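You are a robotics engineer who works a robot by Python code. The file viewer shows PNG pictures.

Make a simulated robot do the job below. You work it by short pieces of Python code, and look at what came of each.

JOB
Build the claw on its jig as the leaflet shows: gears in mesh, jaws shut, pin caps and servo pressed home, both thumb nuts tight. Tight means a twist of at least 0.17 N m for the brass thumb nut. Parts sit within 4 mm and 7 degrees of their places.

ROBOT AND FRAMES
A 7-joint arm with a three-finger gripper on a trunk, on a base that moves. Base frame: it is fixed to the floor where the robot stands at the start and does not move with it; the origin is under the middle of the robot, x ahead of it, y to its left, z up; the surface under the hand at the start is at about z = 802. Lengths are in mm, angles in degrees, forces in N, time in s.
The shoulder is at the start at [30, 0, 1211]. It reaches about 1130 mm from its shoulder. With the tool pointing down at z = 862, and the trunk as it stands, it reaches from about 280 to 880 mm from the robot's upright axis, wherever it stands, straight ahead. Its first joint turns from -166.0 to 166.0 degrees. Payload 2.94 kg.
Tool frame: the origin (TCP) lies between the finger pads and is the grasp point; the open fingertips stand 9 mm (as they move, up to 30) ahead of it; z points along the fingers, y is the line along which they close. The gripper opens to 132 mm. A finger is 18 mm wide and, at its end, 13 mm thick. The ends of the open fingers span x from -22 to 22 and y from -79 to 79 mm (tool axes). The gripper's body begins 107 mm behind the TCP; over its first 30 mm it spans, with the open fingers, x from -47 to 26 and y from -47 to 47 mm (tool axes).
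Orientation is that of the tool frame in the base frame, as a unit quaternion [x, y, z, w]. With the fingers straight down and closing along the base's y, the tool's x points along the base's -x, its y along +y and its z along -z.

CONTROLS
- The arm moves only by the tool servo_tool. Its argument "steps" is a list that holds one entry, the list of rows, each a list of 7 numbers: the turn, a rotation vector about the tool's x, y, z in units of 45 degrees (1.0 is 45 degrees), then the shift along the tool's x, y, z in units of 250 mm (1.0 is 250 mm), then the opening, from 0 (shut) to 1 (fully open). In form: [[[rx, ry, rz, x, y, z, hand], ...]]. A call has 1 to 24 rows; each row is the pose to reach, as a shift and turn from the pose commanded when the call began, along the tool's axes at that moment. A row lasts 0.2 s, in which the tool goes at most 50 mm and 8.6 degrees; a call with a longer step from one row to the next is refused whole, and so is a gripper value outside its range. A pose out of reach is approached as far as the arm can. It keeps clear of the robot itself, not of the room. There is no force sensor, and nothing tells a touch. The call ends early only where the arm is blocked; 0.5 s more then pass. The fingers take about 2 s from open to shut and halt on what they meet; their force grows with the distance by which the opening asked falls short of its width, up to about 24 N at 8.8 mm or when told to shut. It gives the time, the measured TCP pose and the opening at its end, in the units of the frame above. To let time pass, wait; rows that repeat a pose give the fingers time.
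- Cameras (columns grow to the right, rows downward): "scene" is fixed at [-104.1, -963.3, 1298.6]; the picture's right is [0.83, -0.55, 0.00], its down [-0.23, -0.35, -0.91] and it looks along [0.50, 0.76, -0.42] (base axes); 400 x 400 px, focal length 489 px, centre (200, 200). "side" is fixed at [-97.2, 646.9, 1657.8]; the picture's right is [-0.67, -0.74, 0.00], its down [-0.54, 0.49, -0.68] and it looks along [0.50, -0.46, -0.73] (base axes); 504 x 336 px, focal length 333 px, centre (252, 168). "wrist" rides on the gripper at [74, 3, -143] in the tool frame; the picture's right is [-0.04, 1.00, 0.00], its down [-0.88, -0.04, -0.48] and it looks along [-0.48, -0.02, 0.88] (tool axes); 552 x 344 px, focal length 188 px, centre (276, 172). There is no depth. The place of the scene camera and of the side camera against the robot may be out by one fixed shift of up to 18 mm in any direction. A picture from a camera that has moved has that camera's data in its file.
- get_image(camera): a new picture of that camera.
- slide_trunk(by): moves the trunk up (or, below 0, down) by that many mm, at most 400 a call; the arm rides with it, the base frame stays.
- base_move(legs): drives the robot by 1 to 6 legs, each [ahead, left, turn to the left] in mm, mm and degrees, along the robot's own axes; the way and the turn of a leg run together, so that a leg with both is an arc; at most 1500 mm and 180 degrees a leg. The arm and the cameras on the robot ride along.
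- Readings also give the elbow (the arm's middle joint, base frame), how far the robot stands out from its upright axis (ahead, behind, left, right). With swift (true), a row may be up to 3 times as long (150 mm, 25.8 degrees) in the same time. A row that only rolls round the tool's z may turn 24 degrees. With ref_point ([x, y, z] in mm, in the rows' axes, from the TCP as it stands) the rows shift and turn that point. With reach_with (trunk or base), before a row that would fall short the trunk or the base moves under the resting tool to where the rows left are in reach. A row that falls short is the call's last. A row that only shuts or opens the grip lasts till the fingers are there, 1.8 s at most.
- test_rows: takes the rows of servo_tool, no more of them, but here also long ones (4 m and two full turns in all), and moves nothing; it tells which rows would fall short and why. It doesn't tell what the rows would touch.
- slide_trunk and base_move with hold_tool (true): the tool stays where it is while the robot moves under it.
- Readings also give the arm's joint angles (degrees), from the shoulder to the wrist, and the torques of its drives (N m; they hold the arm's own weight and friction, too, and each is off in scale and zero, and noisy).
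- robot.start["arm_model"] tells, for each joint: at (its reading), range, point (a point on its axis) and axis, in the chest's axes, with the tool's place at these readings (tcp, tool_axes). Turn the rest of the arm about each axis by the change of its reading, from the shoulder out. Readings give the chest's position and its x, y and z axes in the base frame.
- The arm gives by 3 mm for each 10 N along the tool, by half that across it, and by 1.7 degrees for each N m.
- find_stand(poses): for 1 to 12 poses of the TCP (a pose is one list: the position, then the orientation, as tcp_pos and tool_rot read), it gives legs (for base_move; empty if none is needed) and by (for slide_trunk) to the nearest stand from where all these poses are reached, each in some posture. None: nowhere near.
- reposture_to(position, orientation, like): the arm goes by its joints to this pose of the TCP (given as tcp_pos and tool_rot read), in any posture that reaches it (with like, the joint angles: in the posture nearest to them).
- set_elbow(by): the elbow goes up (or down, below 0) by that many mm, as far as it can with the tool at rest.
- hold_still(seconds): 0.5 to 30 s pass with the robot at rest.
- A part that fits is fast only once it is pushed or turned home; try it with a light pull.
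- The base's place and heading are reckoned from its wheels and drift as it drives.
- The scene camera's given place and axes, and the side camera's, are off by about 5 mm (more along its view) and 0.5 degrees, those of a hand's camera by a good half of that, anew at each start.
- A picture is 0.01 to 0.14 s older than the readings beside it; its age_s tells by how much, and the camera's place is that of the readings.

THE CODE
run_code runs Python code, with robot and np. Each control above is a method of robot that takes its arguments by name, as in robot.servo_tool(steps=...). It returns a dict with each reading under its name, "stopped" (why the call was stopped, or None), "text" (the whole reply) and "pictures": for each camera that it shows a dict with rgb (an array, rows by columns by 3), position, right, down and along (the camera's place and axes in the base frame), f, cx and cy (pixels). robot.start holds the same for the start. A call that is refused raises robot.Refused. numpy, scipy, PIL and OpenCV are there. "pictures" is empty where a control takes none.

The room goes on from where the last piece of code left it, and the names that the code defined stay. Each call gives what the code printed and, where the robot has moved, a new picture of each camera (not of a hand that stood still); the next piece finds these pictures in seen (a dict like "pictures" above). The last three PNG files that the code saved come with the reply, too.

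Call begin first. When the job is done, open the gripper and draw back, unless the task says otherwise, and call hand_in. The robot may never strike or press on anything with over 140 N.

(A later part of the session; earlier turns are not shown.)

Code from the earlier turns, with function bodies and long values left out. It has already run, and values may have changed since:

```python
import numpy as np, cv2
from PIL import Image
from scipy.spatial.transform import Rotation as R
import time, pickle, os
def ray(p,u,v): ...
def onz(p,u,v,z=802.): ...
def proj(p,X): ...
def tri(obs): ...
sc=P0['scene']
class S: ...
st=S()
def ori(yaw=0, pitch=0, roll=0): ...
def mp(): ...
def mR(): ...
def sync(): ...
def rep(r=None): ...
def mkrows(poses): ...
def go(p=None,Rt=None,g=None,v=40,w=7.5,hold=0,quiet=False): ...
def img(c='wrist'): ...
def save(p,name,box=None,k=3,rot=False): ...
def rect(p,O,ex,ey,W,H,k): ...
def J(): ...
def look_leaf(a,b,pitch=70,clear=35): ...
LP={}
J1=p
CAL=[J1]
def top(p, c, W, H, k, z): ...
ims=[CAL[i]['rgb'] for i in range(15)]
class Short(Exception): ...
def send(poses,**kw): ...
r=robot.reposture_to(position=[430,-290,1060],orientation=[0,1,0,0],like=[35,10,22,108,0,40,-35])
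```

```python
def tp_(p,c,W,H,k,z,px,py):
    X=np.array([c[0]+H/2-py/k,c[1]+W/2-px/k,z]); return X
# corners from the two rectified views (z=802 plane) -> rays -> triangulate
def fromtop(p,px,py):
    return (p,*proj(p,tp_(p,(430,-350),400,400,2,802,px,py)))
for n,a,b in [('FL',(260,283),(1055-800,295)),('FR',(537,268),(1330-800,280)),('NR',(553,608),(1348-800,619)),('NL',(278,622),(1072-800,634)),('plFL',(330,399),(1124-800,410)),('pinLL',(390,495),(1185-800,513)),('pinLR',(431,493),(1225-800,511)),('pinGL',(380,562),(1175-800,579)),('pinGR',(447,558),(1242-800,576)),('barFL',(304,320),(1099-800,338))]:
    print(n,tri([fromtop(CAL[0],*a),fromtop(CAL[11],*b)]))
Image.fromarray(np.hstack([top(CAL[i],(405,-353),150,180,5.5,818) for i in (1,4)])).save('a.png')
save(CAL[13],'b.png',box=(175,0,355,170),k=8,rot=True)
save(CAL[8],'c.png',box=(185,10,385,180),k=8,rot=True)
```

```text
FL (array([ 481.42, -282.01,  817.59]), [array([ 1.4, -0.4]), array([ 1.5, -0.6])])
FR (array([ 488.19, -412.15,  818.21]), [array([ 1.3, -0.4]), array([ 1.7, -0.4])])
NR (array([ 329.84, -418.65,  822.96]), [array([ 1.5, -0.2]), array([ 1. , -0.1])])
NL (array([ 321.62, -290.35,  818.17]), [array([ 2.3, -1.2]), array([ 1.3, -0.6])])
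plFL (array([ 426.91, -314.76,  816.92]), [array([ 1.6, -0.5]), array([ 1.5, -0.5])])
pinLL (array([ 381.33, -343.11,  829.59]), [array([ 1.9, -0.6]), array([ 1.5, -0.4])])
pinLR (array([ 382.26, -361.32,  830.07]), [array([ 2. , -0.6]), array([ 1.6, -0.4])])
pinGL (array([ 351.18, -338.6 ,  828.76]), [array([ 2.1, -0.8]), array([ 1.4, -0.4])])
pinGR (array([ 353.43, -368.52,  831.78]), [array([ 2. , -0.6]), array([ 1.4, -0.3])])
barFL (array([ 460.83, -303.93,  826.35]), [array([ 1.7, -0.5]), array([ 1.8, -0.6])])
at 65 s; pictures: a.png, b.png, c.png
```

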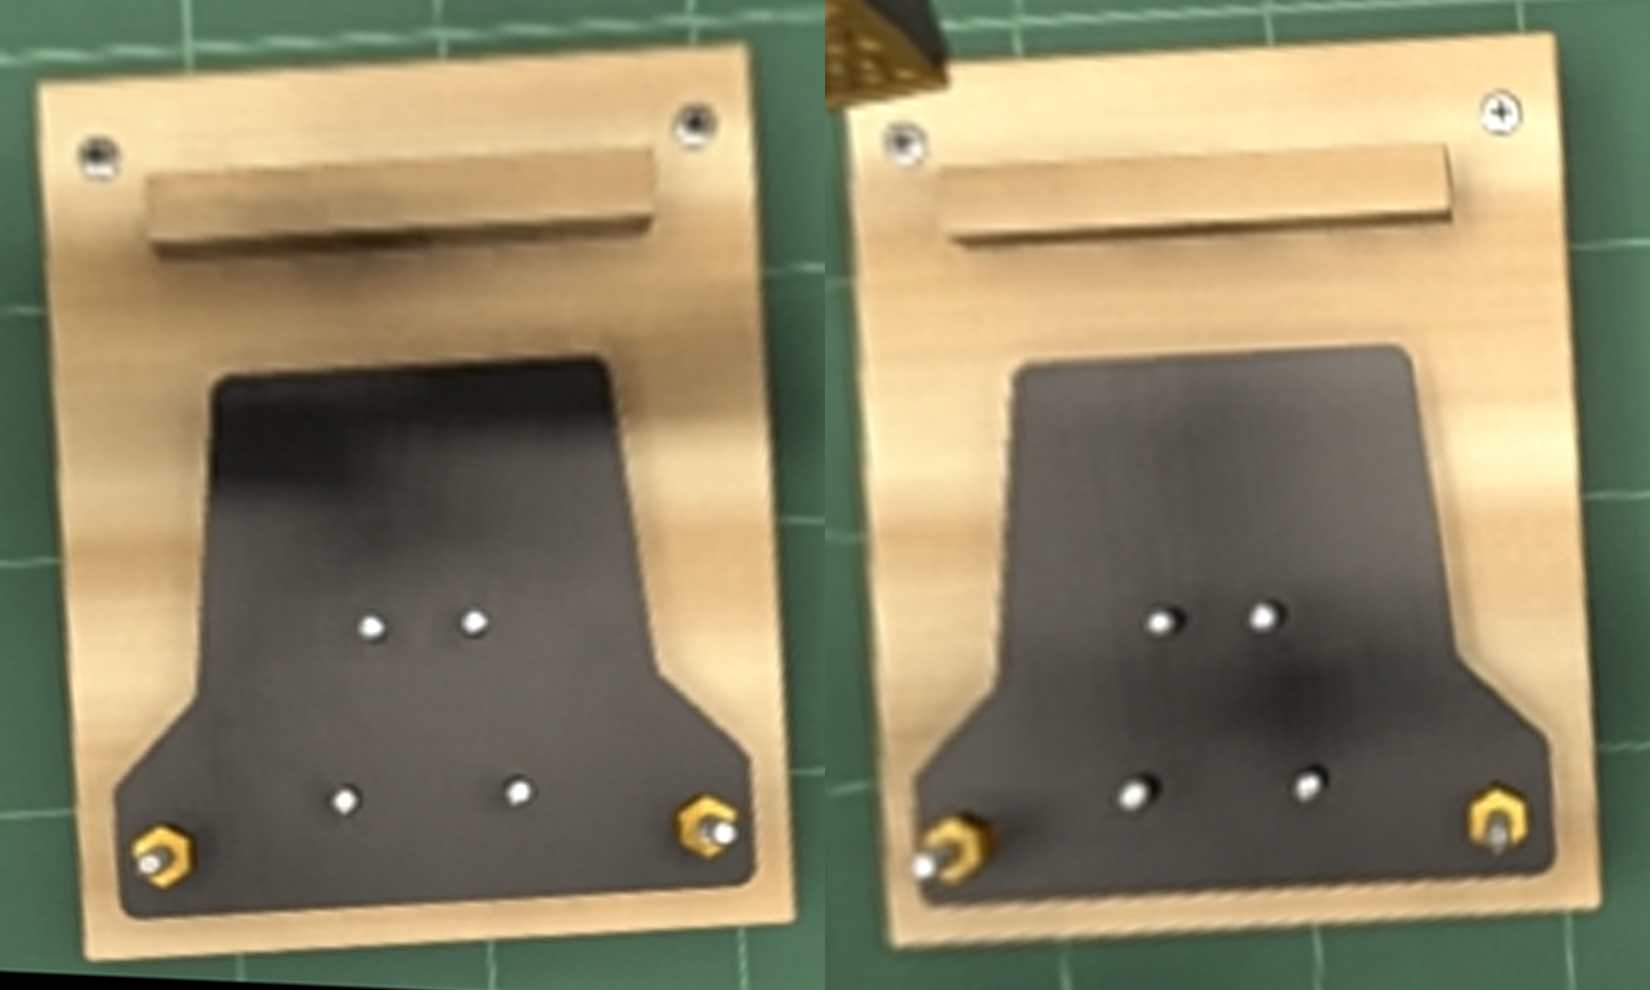

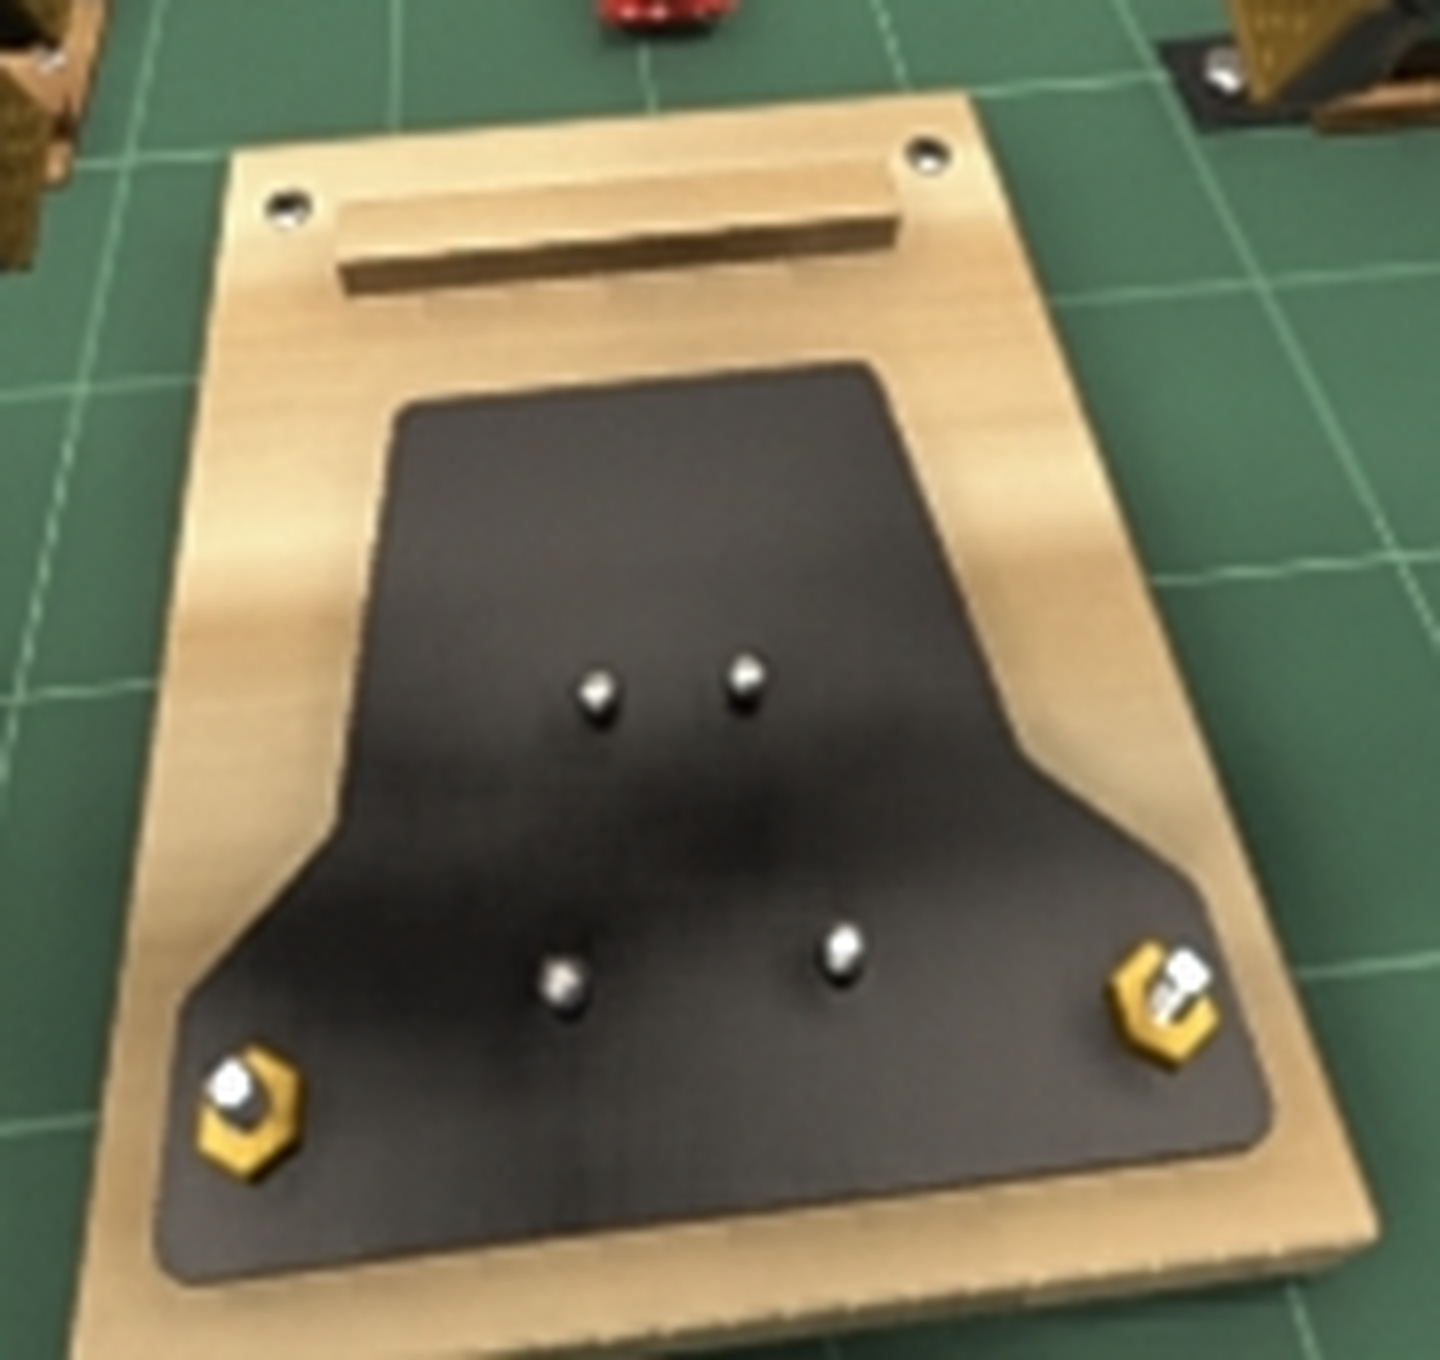

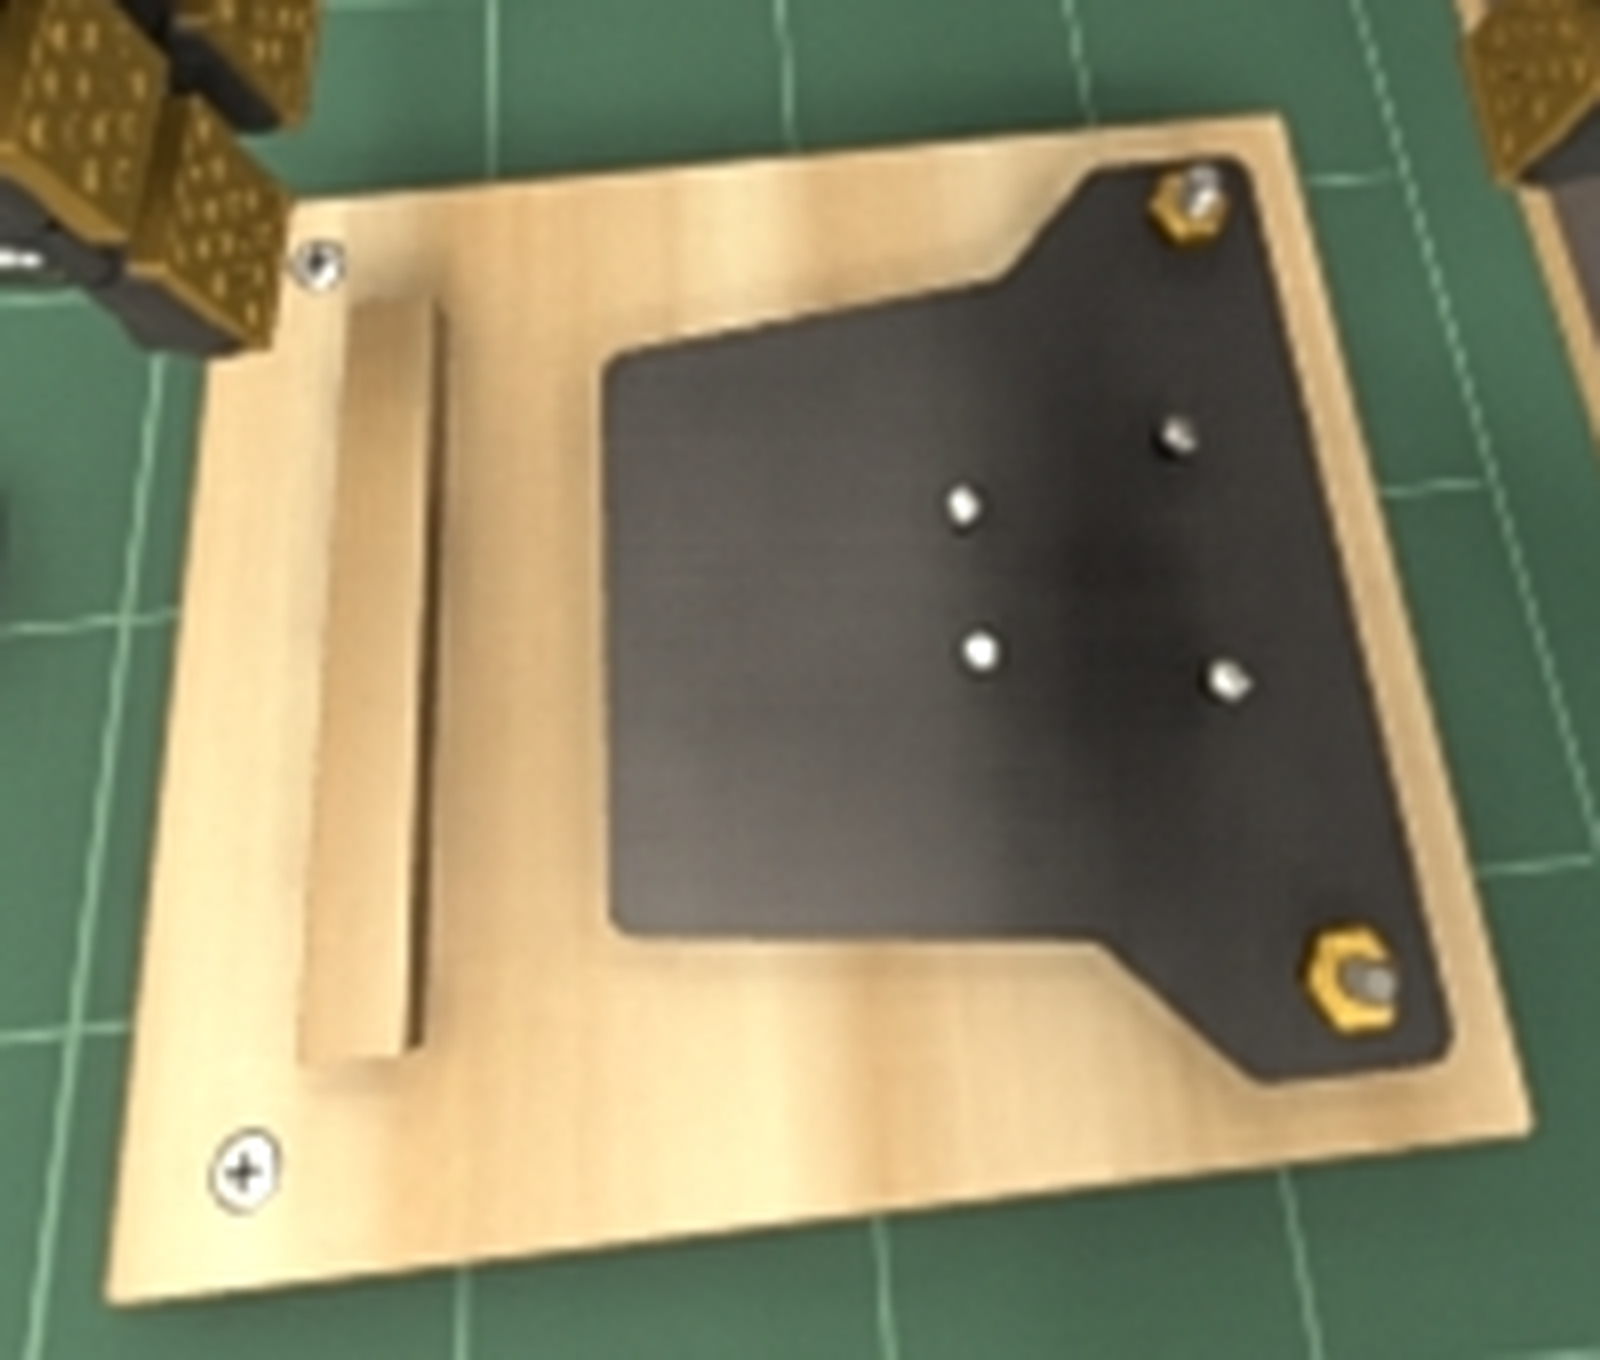

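```python
from scipy.optimize import least_squares
from scipy.ndimage import map_coordinates, gaussian_filter1d
def camR(p): 
    M=np.stack([p['right'],p['down'],p['along']],1); return R.from_matrix(M)
def withpose(p,pos,Rc,f=None):
    q=dict(p); M=Rc.as_matrix(); q['position']=np.array(pos,float);q['right'],q['down'],q['along']=M[:,0],M[:,1],M[:,2]
    if f: q['f']=f
    return q
def adj(p,d):
    Rc=camR(p); return withpose(p,np.array(p['position'])+Rc.apply(d[:3]),Rc*R.from_rotvec(d[3:6],degrees=True))
def Rz(a):
    c,s_=np.cos(np.radians(a)),np.sin(np.radians(a)); return np.array([[c,-s_,0],[s_,c,0],[0,0,1]])
# gripper mask (open hand), polygon in picture coordinates
def gmask():
    m=np.zeros((344,552),np.uint8)
    cv2.fillPoly(m,[np.array([(0,344),(40,344),(90,278),(100,262),(90,215),(150,170),(195,150),(208,170),(170,225),(172,255),(350,255),(365,235),(340,190),(345,130),(372,130),(470,180),(468,235),(440,280),(490,344)])],1)
    return m
GM=gmask()
MD=dict(ox=351.5,oy=-353.5,th=3.0,zt=802.,zj=816.,zp=819.,xa=-26.,xb=133.,w=64.7,pn=-19.,pw=57.5,pf=78.,y1=42.,y2=36.,x0=4.,gx=0.,gy=0.,gth=3.0,gp=50.)
def segs(M):
    # (A,B,ztop,zbot): counter-clockwise outline, outward normal to the right of A->B
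    S_=[]
    c=[(M['xa'],-M['w']),(M['xb'],-M['w']),(M['xb'],M['w']),(M['xa'],M['w'])]
    for i in range(4): S_.append((c[i],c[(i+1)%4],M['zj'],M['zt'],-1))
    c=[(M['pn'],-M['pw']),(M['x0'],-M['pw']),(20,-M['y1']),(M['pf'],-M['y2']),(M['pf'],M['y2']),(20,M['y1']),(M['x0'],M['pw']),(M['pn'],M['pw'])]
    for i in range(8): S_.append((c[i],c[(i+1)%8],M['zp'],M['zj'],+1))
    return S_
def j2w(M,X): 
    X=np.asarray(X,float); return X@Rz(M['th']).T+np.array([M['ox'],M['oy'],0])
def w2j(M,X): 
    return (np.asarray(X,float)-np.array([M['ox'],M['oy'],0]))@Rz(M['th'])
def edge_pts(M,i,ts,topz):
    A,B,zt_,zb,sg=segs(M)[i]; A=np.array(A);B=np.array(B)
    P=A+(B-A)*ts[:,None]; return j2w(M,np.c_[P,np.full(len(ts),zt_ if topz else zb)])
def grid_pts(M,ax,k,ts):
    P=np.c_[np.full(len(ts),k*M['gp']),ts] if ax==0 else np.c_[ts,np.full(len(ts),k*M['gp'])]
    return np.c_[P,np.full(len(ts),M['zt'])]@Rz(M['gth']).T+np.array([G0[0]+M['gx'],G0[1]+M['gy'],0])
G0=tp_(CAL[0],(430,-350),400,400,2,802,620,351)[:2]; print(G0)
def profile(im,uv,n,rad,step=0.25):
    t=np.arange(-rad,rad+1e-6,step); q=uv[:,None,:]+n[:,None,:]*t[None,:,None]-0.5
    tg=np.stack([-n[:,1],n[:,0]],1)
    v=sum(map_coordinates(im,[q[...,1]+o*tg[:,None,1],q[...,0]+o*tg[:,None,0]],order=1,mode='nearest') for o in (-1,0,1))/3
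    return t,v
def peak(t,g):
    i=np.clip(np.argmax(g,1),1,len(t)-2); r_=np.arange(len(g)); a,b,c=g[r_,i-1],g[r_,i],g[r_,i+1]
    d=np.clip(0.5*(a-c)/np.minimum(a-2*b+c,-1e-9),-1,1)
    return t[i]+d*(t[1]-t[0]),b,(i>1)&(i<len(t)-2)
def visible(uv,mask):
    ok=(uv[:,0]>5)&(uv[:,0]<547)&(uv[:,1]>4)&(uv[:,1]<339)
    u=np.clip(uv[:,0].astype(int),0,551);v=np.clip(uv[:,1].astype(int),0,343)
    return ok&(mask[v,u]==0)
def measure(p,M,rad=4,mask=GM,plate=True):
    rgb=p['rgb'].astype(float); out=[]
    cj=w2j(M,p['position'])
    for i,(A,B,zt_,zb,sg) in enumerate(segs(M)):
        if i>=4 and not plate: continue
        A=np.array(A);B=np.array(B);L=np.linalg.norm(B-A);d=(B-A)/L;no=np.array([d[1],-d[0]])
        side=(cj[:2]-A)@no
        if i<4 and side>0: continue
        topz=side<0
        ts=np.arange(5,L-4.9,2.5)/L
        X=edge_pts(M,i,ts,topz);uv=proj(p,X);uv2=proj(p,X+Rz(M['th'])@np.r_[d,0]);uv3=proj(p,X+Rz(M['th'])@np.r_[no,0])
        tg=uv2-uv;tg/=np.linalg.norm(tg,axis=1)[:,None];n=np.c_[-tg[:,1],tg[:,0]];n*=np.sign(((uv3-uv)*n).sum(1))[:,None]
        t,v=profile(rgb[...,0],uv,n,rad);g=sg*gaussian_filter1d(v,2.5,axis=1,order=1)*4
        o,m,ok=peak(t,g);ok&=visible(uv,mask)&(m>15)
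        if ok.sum(): out.append(('e',(i,ts[ok],topz),(uv+n*o[:,None])[ok],n[ok]))
    lum=rgb[...,0]*0.5+rgb[...,1]*0.5
    green=((rgb[...,1]>rgb[...,0]+15)&(rgb[...,1]>rgb[...,2]+5)).astype(np.uint8)
    bad=np.maximum(mask,1-cv2.erode(green,np.ones((7,7),np.uint8)))
    for ax,ks,rng in ((0,range(-2,3),(-55,370)),(1,range(-1,8),(-130,120))):
        for k in ks:
            ts=np.arange(rng[0],rng[1],4.); ts=ts[np.abs((ts+25)%50-25)>5]
            X=grid_pts(M,ax,k,ts);X2=grid_pts(M,ax,k,ts+1);dep=(X-p['position'])@p['along']
            uv=proj(p,X);tg=proj(p,X2)-uv;tg/=np.linalg.norm(tg,axis=1)[:,None];n=np.c_[-tg[:,1],tg[:,0]]
            t,v=profile(lum,uv,n,rad);g=-gaussian_filter1d(v,3.5,axis=1,order=2)*16
            o,m,ok=peak(t,g);ok&=visible(uv,bad)&(m>5)&(dep>50)
            if ok.sum(): out.append(('g',(ax,k,ts[ok]),(uv+n*o[:,None])[ok],n[ok]))
    return out
def resid(p,M,obs):
    r=[]
    for kind,a,uv,n in obs:
        X=edge_pts(M,*a) if kind=='e' else grid_pts(M,*a)
        r.append(((proj(p,X)-uv)*n).sum(1))
    return np.concatenate(r)
def overlay(p,M,obs,k=3):
    im=cv2.resize(p['rgb'],None,fx=k,fy=k,interpolation=cv2.INTER_CUBIC)
    for kind,a,uv,n in obs:
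        X=edge_pts(M,*a) if kind=='e' else grid_pts(M,*a)
        for q in proj(p,X): cv2.circle(im,(int(q[0]*k),int(q[1]*k)),1,(255,0,0),-1)
        for q in uv: cv2.circle(im,(int(q[0]*k),int(q[1]*k)),1,(0,0,255),-1)
    return im
for i in (1,10):
    ob=measure(CAL[i],MD,5); Image.fromarray(overlay(CAL[i],MD,ob)).save('ab'[i>1]+'.png'); print(np.std(resid(CAL[i],MD,ob)))
```

```text
[ 454.5 -460. ]
1.9927754447345176
1.7270058947293407
at 65 s; pictures: a.png, b.png
```

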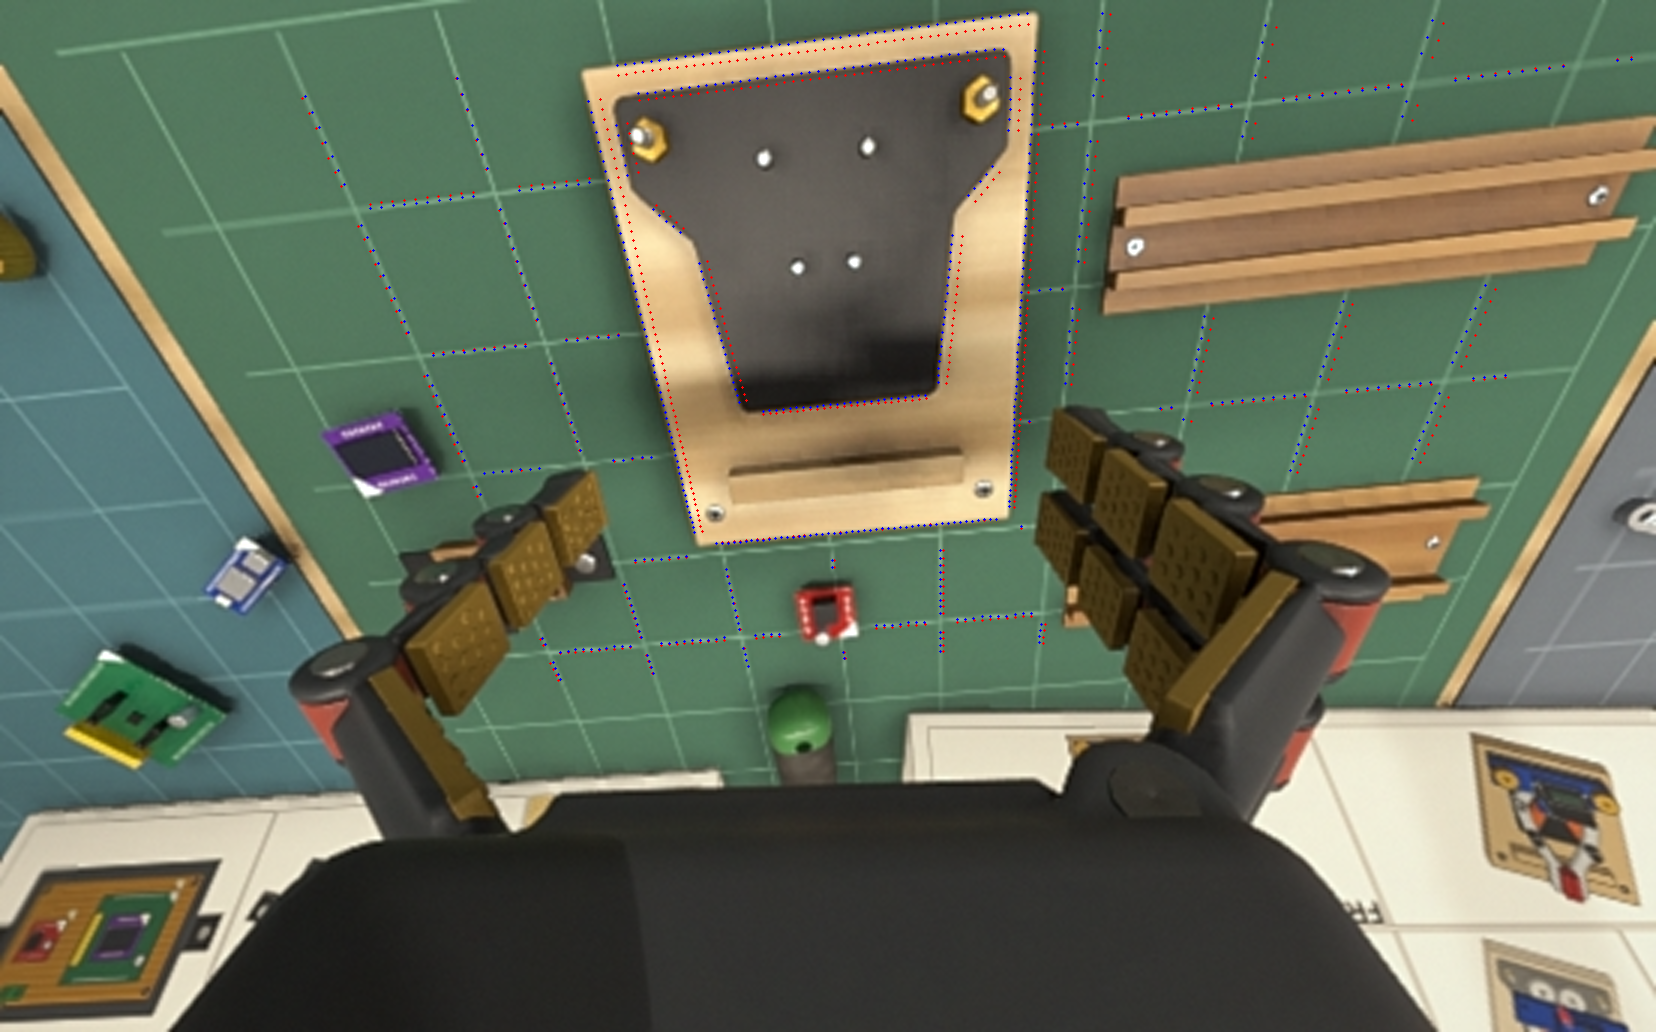

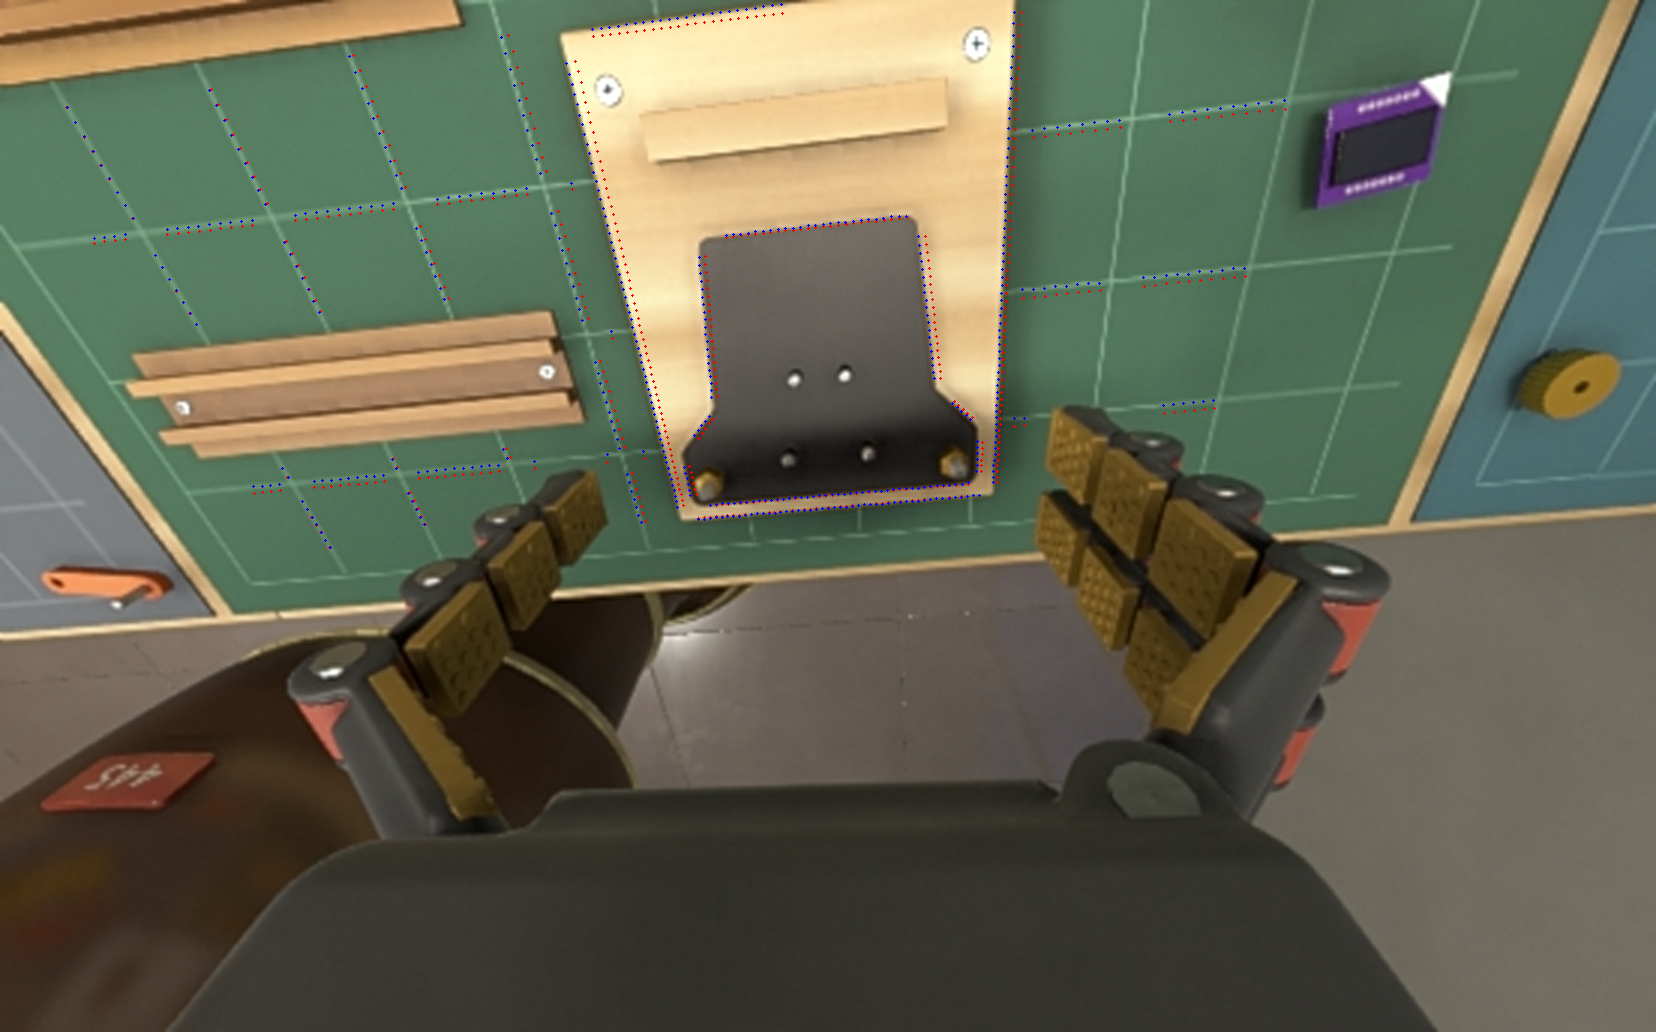

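```python
from scipy.sparse import lil_matrix
keys=[k for k in MD if k not in('pn',)]
HE=np.zeros(6); DV=np.zeros((len(CAL),6)); 
def ba(freegp=True):
    global HE,DV,MD
    ks=[k for k in keys if freegp or k!='gp']
    obs=[measure(adj(adj(p,HE),DV[i]),MD,RAD) for i,p in enumerate(CAL)]
    def un(x): 
        M=dict(MD);M.update(zip(ks,x[6:6+len(ks)]));return x[:6],M,x[6+len(ks):].reshape(-1,6)
    def f(x):
        he,M,dv=un(x);r=[]
        for i,p in enumerate(CAL):
            e=resid(adj(adj(p,he),dv[i]),M,obs[i])/0.5
            r.append(np.sign(e)*np.sqrt(np.log1p(e*e))); r.append(dv[i]/[.5,.5,.5,.1,.1,.1])
        r.append(he/[3,3,3,.4,.4,.4])
        return np.concatenate(r)
    x0=np.r_[HE,[MD[k] for k in ks],DV.ravel()]
    ns=[len(resid(CAL[i],MD,obs[i]))+6 for i in range(len(CAL))]
    Sp=lil_matrix((sum(ns)+6,len(x0)),dtype=int);Sp[:,:6+len(ks)]=1;a=0
    for i,n in enumerate(ns): Sp[a:a+n,6+len(ks)+6*i:12+len(ks)+6*i]=1;a+=n
    from scipy.optimize._numdiff import approx_derivative
    x=x0
    for it in range(6):
        Jm=approx_derivative(f,x,method='2-point',abs_step=1e-4,sparsity=Sp).toarray();r=f(x)
        H=Jm.T@Jm; x=x-np.linalg.solve(H+1e-6*np.eye(len(x)),Jm.T@r)*0.7
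    HE,MD,DV=un(x); sd_=np.sqrt(np.diag(np.linalg.inv(H)))
    print('HE',HE,'+-',sd_[:6]);print({k:round(float(v),2) for k,v in MD.items()})
    print('med res',[round(float(np.median(np.abs(resid(adj(adj(p,HE),DV[i]),MD,obs[i])))),2) for i,p in enumerate(CAL)])
t0=time.time()
for RAD in (5,3,2): ba()
print(DV, time.time()-t0)
cs=np.array([R.from_quat(p['rot']).inv().apply(p['position']-p['tcp']) for p in CAL+list(LP.values())]);print(cs.mean(0),cs.std(0))
rs=R.concatenate([R.from_quat(p['rot']).inv()*camR(p) for p in CAL+list(LP.values())]);RC0=rs.mean();print(np.round(RC0.as_matrix(),4).tolist(),(RC0.inv()*rs).as_rotvec(degrees=True).std(0))
```

```text
HE [ 2.72  1.72 -1.93  0.18 -0.09  0.01] +- [0.22 0.66 1.15 0.03 0.1  0.16]
{'ox': 350.78, 'oy': -353.46, 'th': 3.06, 'zt': 802.72, 'zj': 818.21, 'zp': 822.45, 'xa': -26.99, 'xb': 134.69, 'w': 65.5, 'pn': -19.0, 'pw': 57.56, 'pf': 78.11, 'y1': 41.69, 'y2': 35.62, 'x0': 4.87, 'gx': 0.97, 'gy': 2.46, 'gth': 3.04, 'gp': 49.74}
med res [0.06, 0.07, 0.07, 0.05, 0.07, 0.08, 0.07, 0.06, 0.07, 0.05, 0.07, 0.07, 0.08, 0.07, 0.06]
HE [ 2.67  1.69 -1.8   0.18 -0.08  0.  ] +- [0.22 0.65 1.15 0.03 0.1  0.16]
{'ox': 350.84, 'oy': -353.5, 'th': 3.08, 'zt': 802.75, 'zj': 818.23, 'zp': 822.47, 'xa': -27.0, 'xb': 134.59, 'w': 65.46, 'pn': -19.0, 'pw': 57.53, 'pf': 78.05, 'y1': 41.65, 'y2': 35.61, 'x0': 4.87, 'gx': 0.97, 'gy': 2.54, 'gth': 3.05, 'gp': 49.7}
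med res [0.06, 0.07, 0.06, 0.04, 0.07, 0.07, 0.06, 0.05, 0.07, 0.06, 0.07, 0.06, 0.08, 0.06, 0.06]
HE [ 2.67  1.69 -1.79  0.18 -0.08  0.  ] +- [0.22 0.65 1.15 0.03 0.1  0.16]
{'ox': 350.85, 'oy': -353.5, 'th': 3.08, 'zt': 802.76, 'zj': 818.23, 'zp': 822.47, 'xa': -27.0, 'xb': 134.58, 'w': 65.45, 'pn': -19.0, 'pw': 57.53, 'pf': 78.05, 'y1': 41.65, 'y2': 35.61, 'x0': 4.86, 'gx': 0.97, 'gy': 2.54, 'gth': 3.05, 'gp': 49.7}
med res [0.06, 0.07, 0.06, 0.04, 0.07, 0.07, 0.06, 0.04, 0.07, 0.06, 0.06, 0.06, 0.07, 0.06, 0.06]
[[ 0.47 -0.65  0.01  0.07 -0.06 -0.06]
 [ 0.6   0.47 -0.09 -0.04  0.    0.04]
 [-0.04 -0.21  0.28  0.09  0.04 -0.04]
 [ 0.13 -0.65  0.07  0.06 -0.01  0.07]
 [-0.45 -0.27 -0.67  0.03  0.01 -0.09]
 [-0.22 -0.81  1.09  0.02  0.03  0.04]
 [-0.12 -0.22 -0.56  0.09  0.05  0.09]
 [ 0.83  0.29  0.4   0.05  0.    0.01]
 [ 0.06 -0.07  0.47 -0.1  -0.1  -0.02]
 [-0.13  0.52 -0.51 -0.09  0.05  0.  ]
 [-0.3   0.94 -0.25 -0.06  0.01  0.03]
 [-0.53 -0.45  0.95  0.01 -0.02 -0.04]
 [ 0.25 -0.22  0.36 -0.03 -0.02 -0.04]
 [ 0.09  0.38 -1.15  0.01 -0.02  0.06]
 [-0.56  1.01 -0.45 -0.09  0.01 -0.05]] 47.69210767745972
[  73.47    3.03 -142.75] [0.9  0.71 0.94]
[[-0.0431, -0.8787, -0.4755], [0.9991, -0.038, -0.0203], [-0.0003, -0.4759, 0.8795]] [0.1  0.09 0.1 ]
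at 65 s; pictures: none, as the robot has not moved
```

```python
CT=np.array([73.6,3.0,-142.8])+RC0.apply(HE[:3]); RCT=RC0*R.from_rotvec(HE[3:],degrees=True)
print(CT)
def toolcam(p): return withpose(p,CT,RCT)   # the camera in the tool frame
def toolof(p):
    Rt=camR(p)*RCT.inv(); return np.array(p['position'])-Rt.apply(CT),Rt
def shot():
    return adj(img(),HE)
tc=toolcam(CAL[1])
for (u,v,y) in [(591,472,-65.9),(607,518,-65.9),(1052,410,65.9),(1048,455,65.9),(1042,495,65.9),(1034,540,65.9)]:
    o,d=ray(tc,u/3,v/3); print(o+d*(y-o[1])/d[1])
SV={}
go((400,-20,1000),ori(0)); go((380,0,890)); print(J()); SV['link_cap']=shot()
go((540,40,900)); SV['jaw1']=shot()
go((600,200,930)); go((690,240,900)); SV['link2']=shot(); print(J())
go((560,380,930)); SV['bridge']=shot()
go((420,430,900)); SV['gears']=shot(); print(J())
Image.fromarray(np.hstack([top(SV['link_cap'],(345,0),160,200,5,806),top(SV['jaw1'],(505,40),160,200,5,806)])).save('a.png')
Image.fromarray(np.hstack([top(SV['link2'],(680,240),200,200,4,806),top(SV['bridge'],(540,420),200,200,4,806)])).save('b.png')
Image.fromarray(top(SV['gears'],(380,435),270,170,6,806)).save('c.png')
```

```text
[  72.85    5.64 -145.18]
[  9.84 -65.9    4.76]
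[ -6.66 -65.9    7.24]
[21.58 65.9   7.98]
[ 8.87 65.9   6.03]
[-3.92 65.9   6.02]
[-20.06  65.9    6.98]
t 67.3 tcp [401.1, -19.2, 1000.6] err [1.1 0.8 0.6] rot err [0.1 0.  0. ] w 131.8 stopped None
t 68.9 tcp [381.4, 0.9, 890.1] err [1.4 0.9 0.1] rot err [0. 0. 0.] w 131.8 stopped None
[0.1, 26.2, 4.1, 141.7, 0.6, 7.8, -0.7]
t 70.5 tcp [539.3, 41.4, 898.9] err [-0.7  1.4 -1.1] rot err [0.  0.1 0. ] w 131.8 stopped None
t 72.4 tcp [601.0, 202.4, 927.6] err [ 1.   2.4 -2.4] rot err [0. 0. 0.] w 131.8 stopped None
t 74.0 tcp [692.1, 240.7, 898.0] err [ 2.1  0.7 -2. ] rot err [0. 0. 0.] w 131.8 stopped None
[-19.9, 54.1, -5.3, 86.7, 0.1, 44.1, 19.8]
t 76.0 tcp [560.3, 380.2, 928.5] err [ 0.3  0.2 -1.5] rot err [0. 0. 0.] w 131.8 stopped None
t 77.4 tcp [418.8, 430.1, 898.7] err [-1.2  0.1 -1.3] rot err [ 0.  -0.1  0. ] w 131.8 stopped None
[-47.8, 39.2, 3.0, 106.3, -0.1, 31.2, 47.9]
at 77 s; pictures: scene, wrist, side, a.png, b.png, c.png
```

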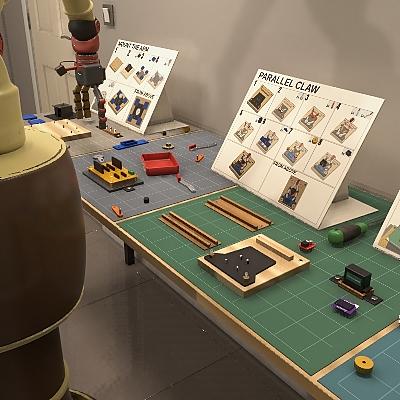

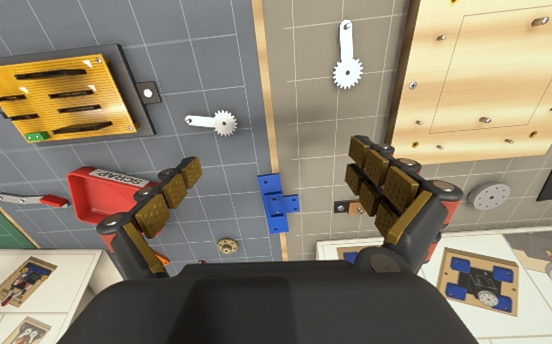

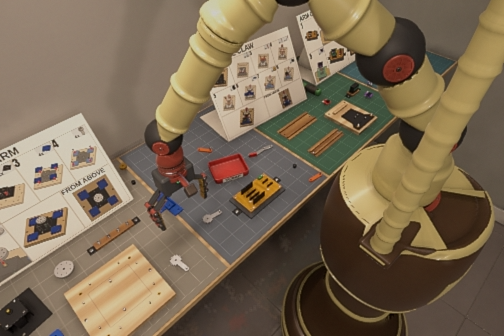

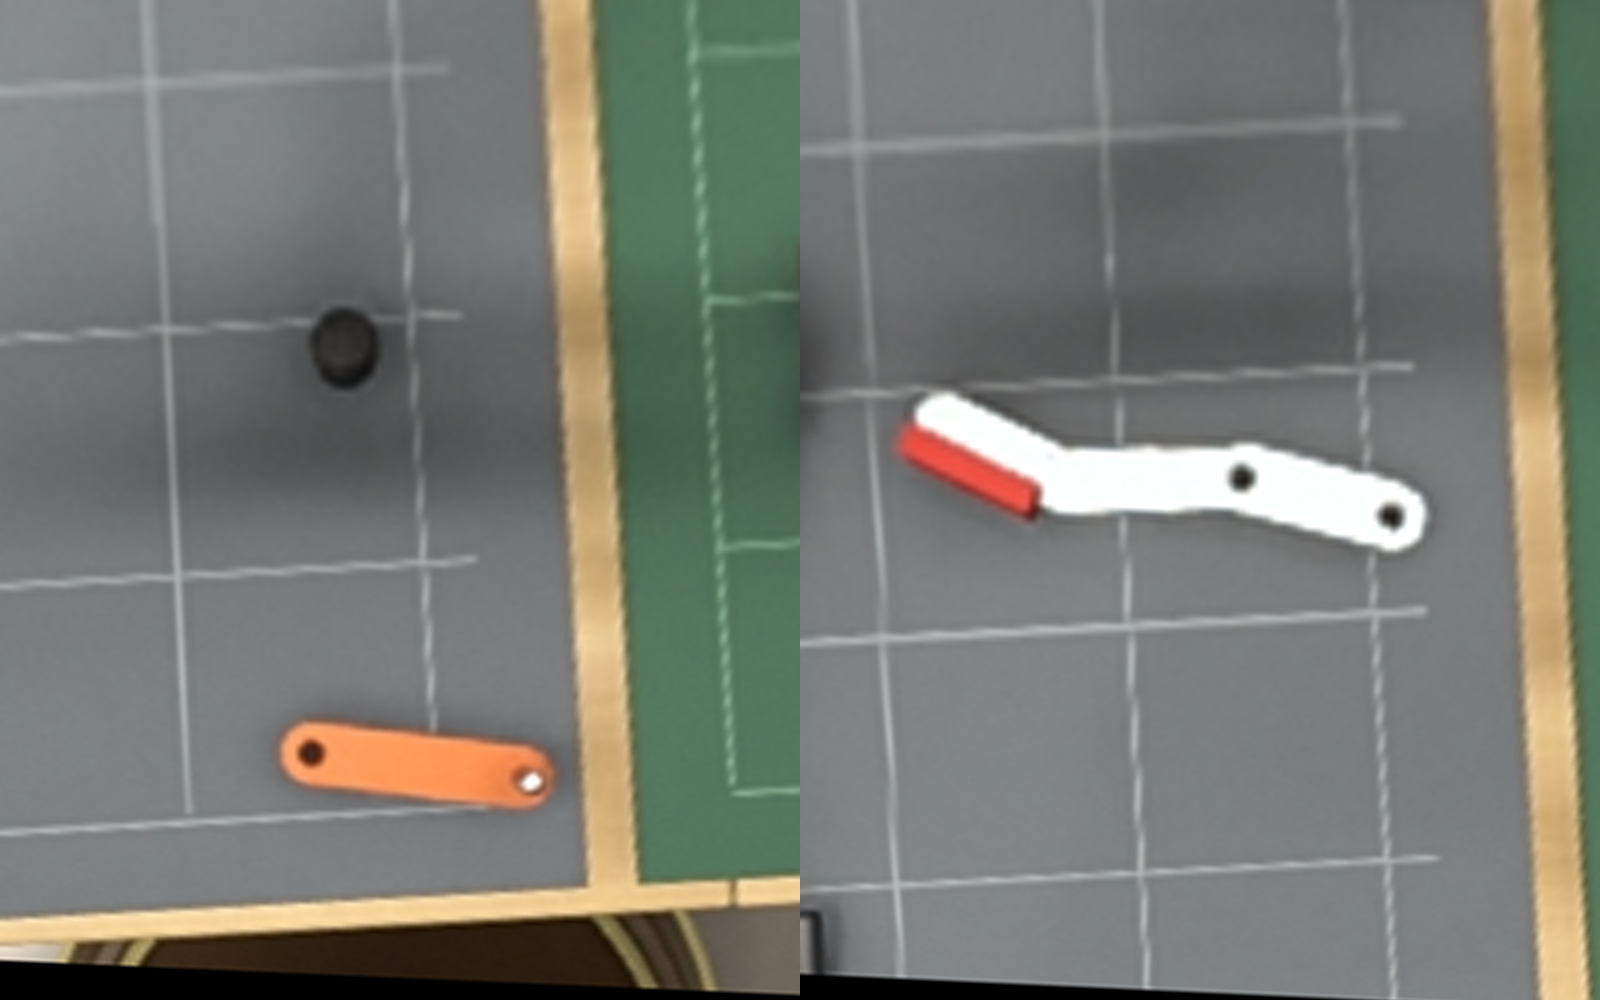

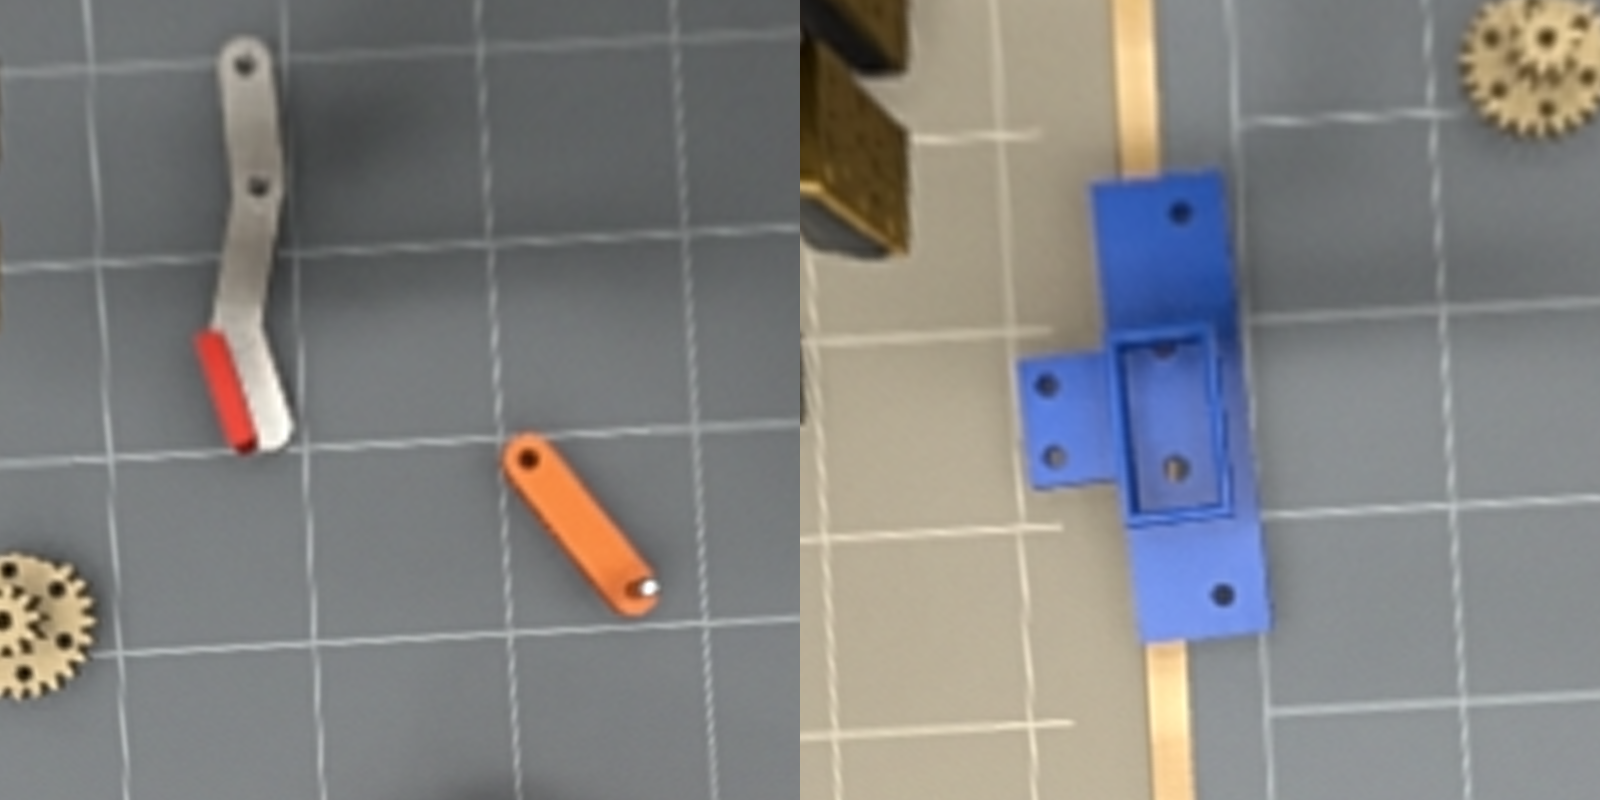

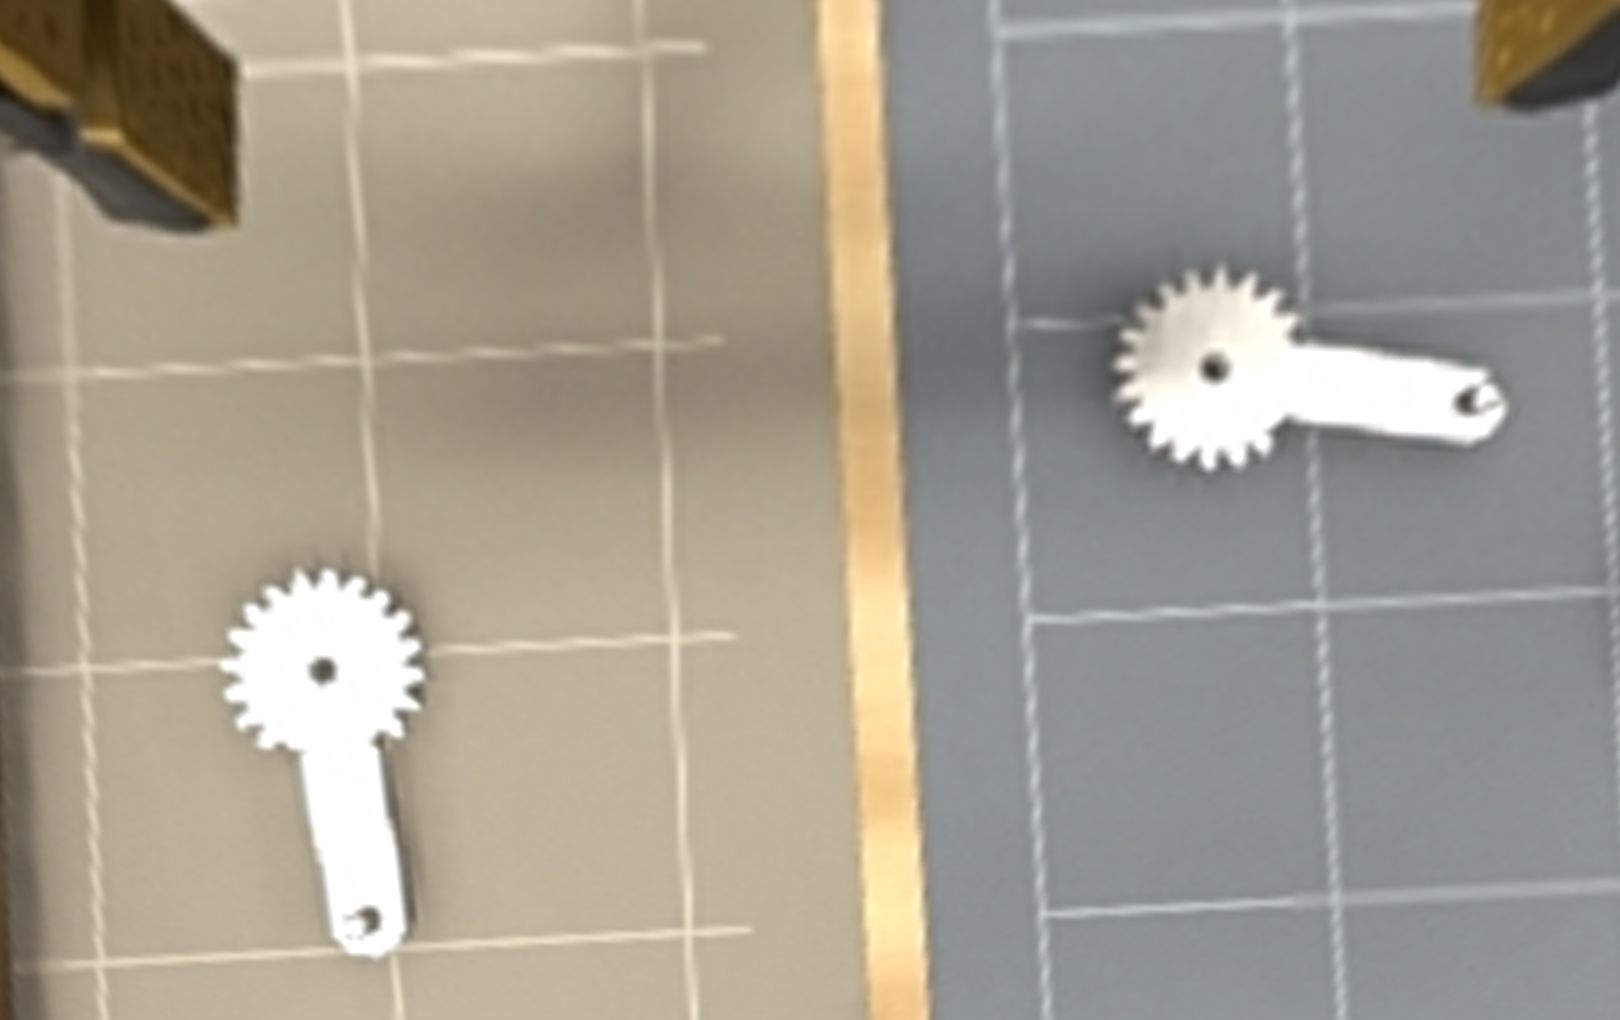

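```python
o,d=ray(sc,83,230); t=-(o[:2]@d[:2])/(d[:2]@d[:2]); print('barrel edge',o+t*d,np.linalg.norm((o+t*d)[:2]))
def grip(wmm,hold=1):
    return go(g=float(np.clip(wmm/132.,0,1)),hold=hold)
go((470,130,950),ori(0)); go((560,-20,900))
FP={}
for wv in (80,50,36,26,14,0):
    grip(wv,3); FP[wv]=(img(),img('scene'),st.last['gripper_width'])
a=[cv2.resize(FP[k][0]['rgb'][100:280,190:370],None,fx=3,fy=3,interpolation=cv2.INTER_CUBIC) for k in FP]
Image.fromarray(np.vstack([np.hstack(a[:3]),np.hstack(a[3:])])).save('a.png')
u,v=proj(sc,st.p).astype(int)
a=[cv2.resize(FP[k][1]['rgb'][v-60:v+30,u-45:u+45],None,fx=6,fy=6,interpolation=cv2.INTER_CUBIC) for k in FP]
Image.fromarray(np.vstack([np.hstack(a[:3]),np.hstack(a[3:])])).save('b.png')
```

```text
barrel edge [195.5  -65.22 804.24] 206.0884028374934
t 80.2 tcp [472.0, 129.5, 949.1] err [ 2.  -0.5 -0.9] rot err [0. 0. 0.] w 131.8 stopped None
t 82.3 tcp [560.9, -19.4, 899.3] err [ 0.9  0.6 -0.7] rot err [0. 0. 0.] w 131.8 stopped None
t 84.1 tcp [561.0, -19.2, 899.5] err [ 1.   0.8 -0.5] rot err [-0.1  0.1  0. ] w 80.2 stopped None
t 85.9 tcp [560.0, -18.0, 899.1] err [ 0.   2.  -0.9] rot err [-0.1  0.2  0. ] w 49.9 stopped None
t 87.5 tcp [560.9, -18.8, 900.2] err [0.9 1.2 0.2] rot err [-0.2  0.2  0. ] w 35.8 stopped None
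t 89.3 tcp [560.5, -18.5, 900.7] err [0.5 1.5 0.7] rot err [0.1 0.  0. ] w 26.2 stopped None
t 90.9 tcp [560.1, -18.8, 899.1] err [ 0.1  1.2 -0.9] rot err [0.  0.1 0. ] w 13.9 stopped None
t 92.3 tcp [560.0, -19.2, 899.4] err [ 0.   0.8 -0.6] rot err [0.1 0.2 0. ] w 0.0 stopped None
at 92 s; pictures: scene, wrist, side, a.png, b.png
```

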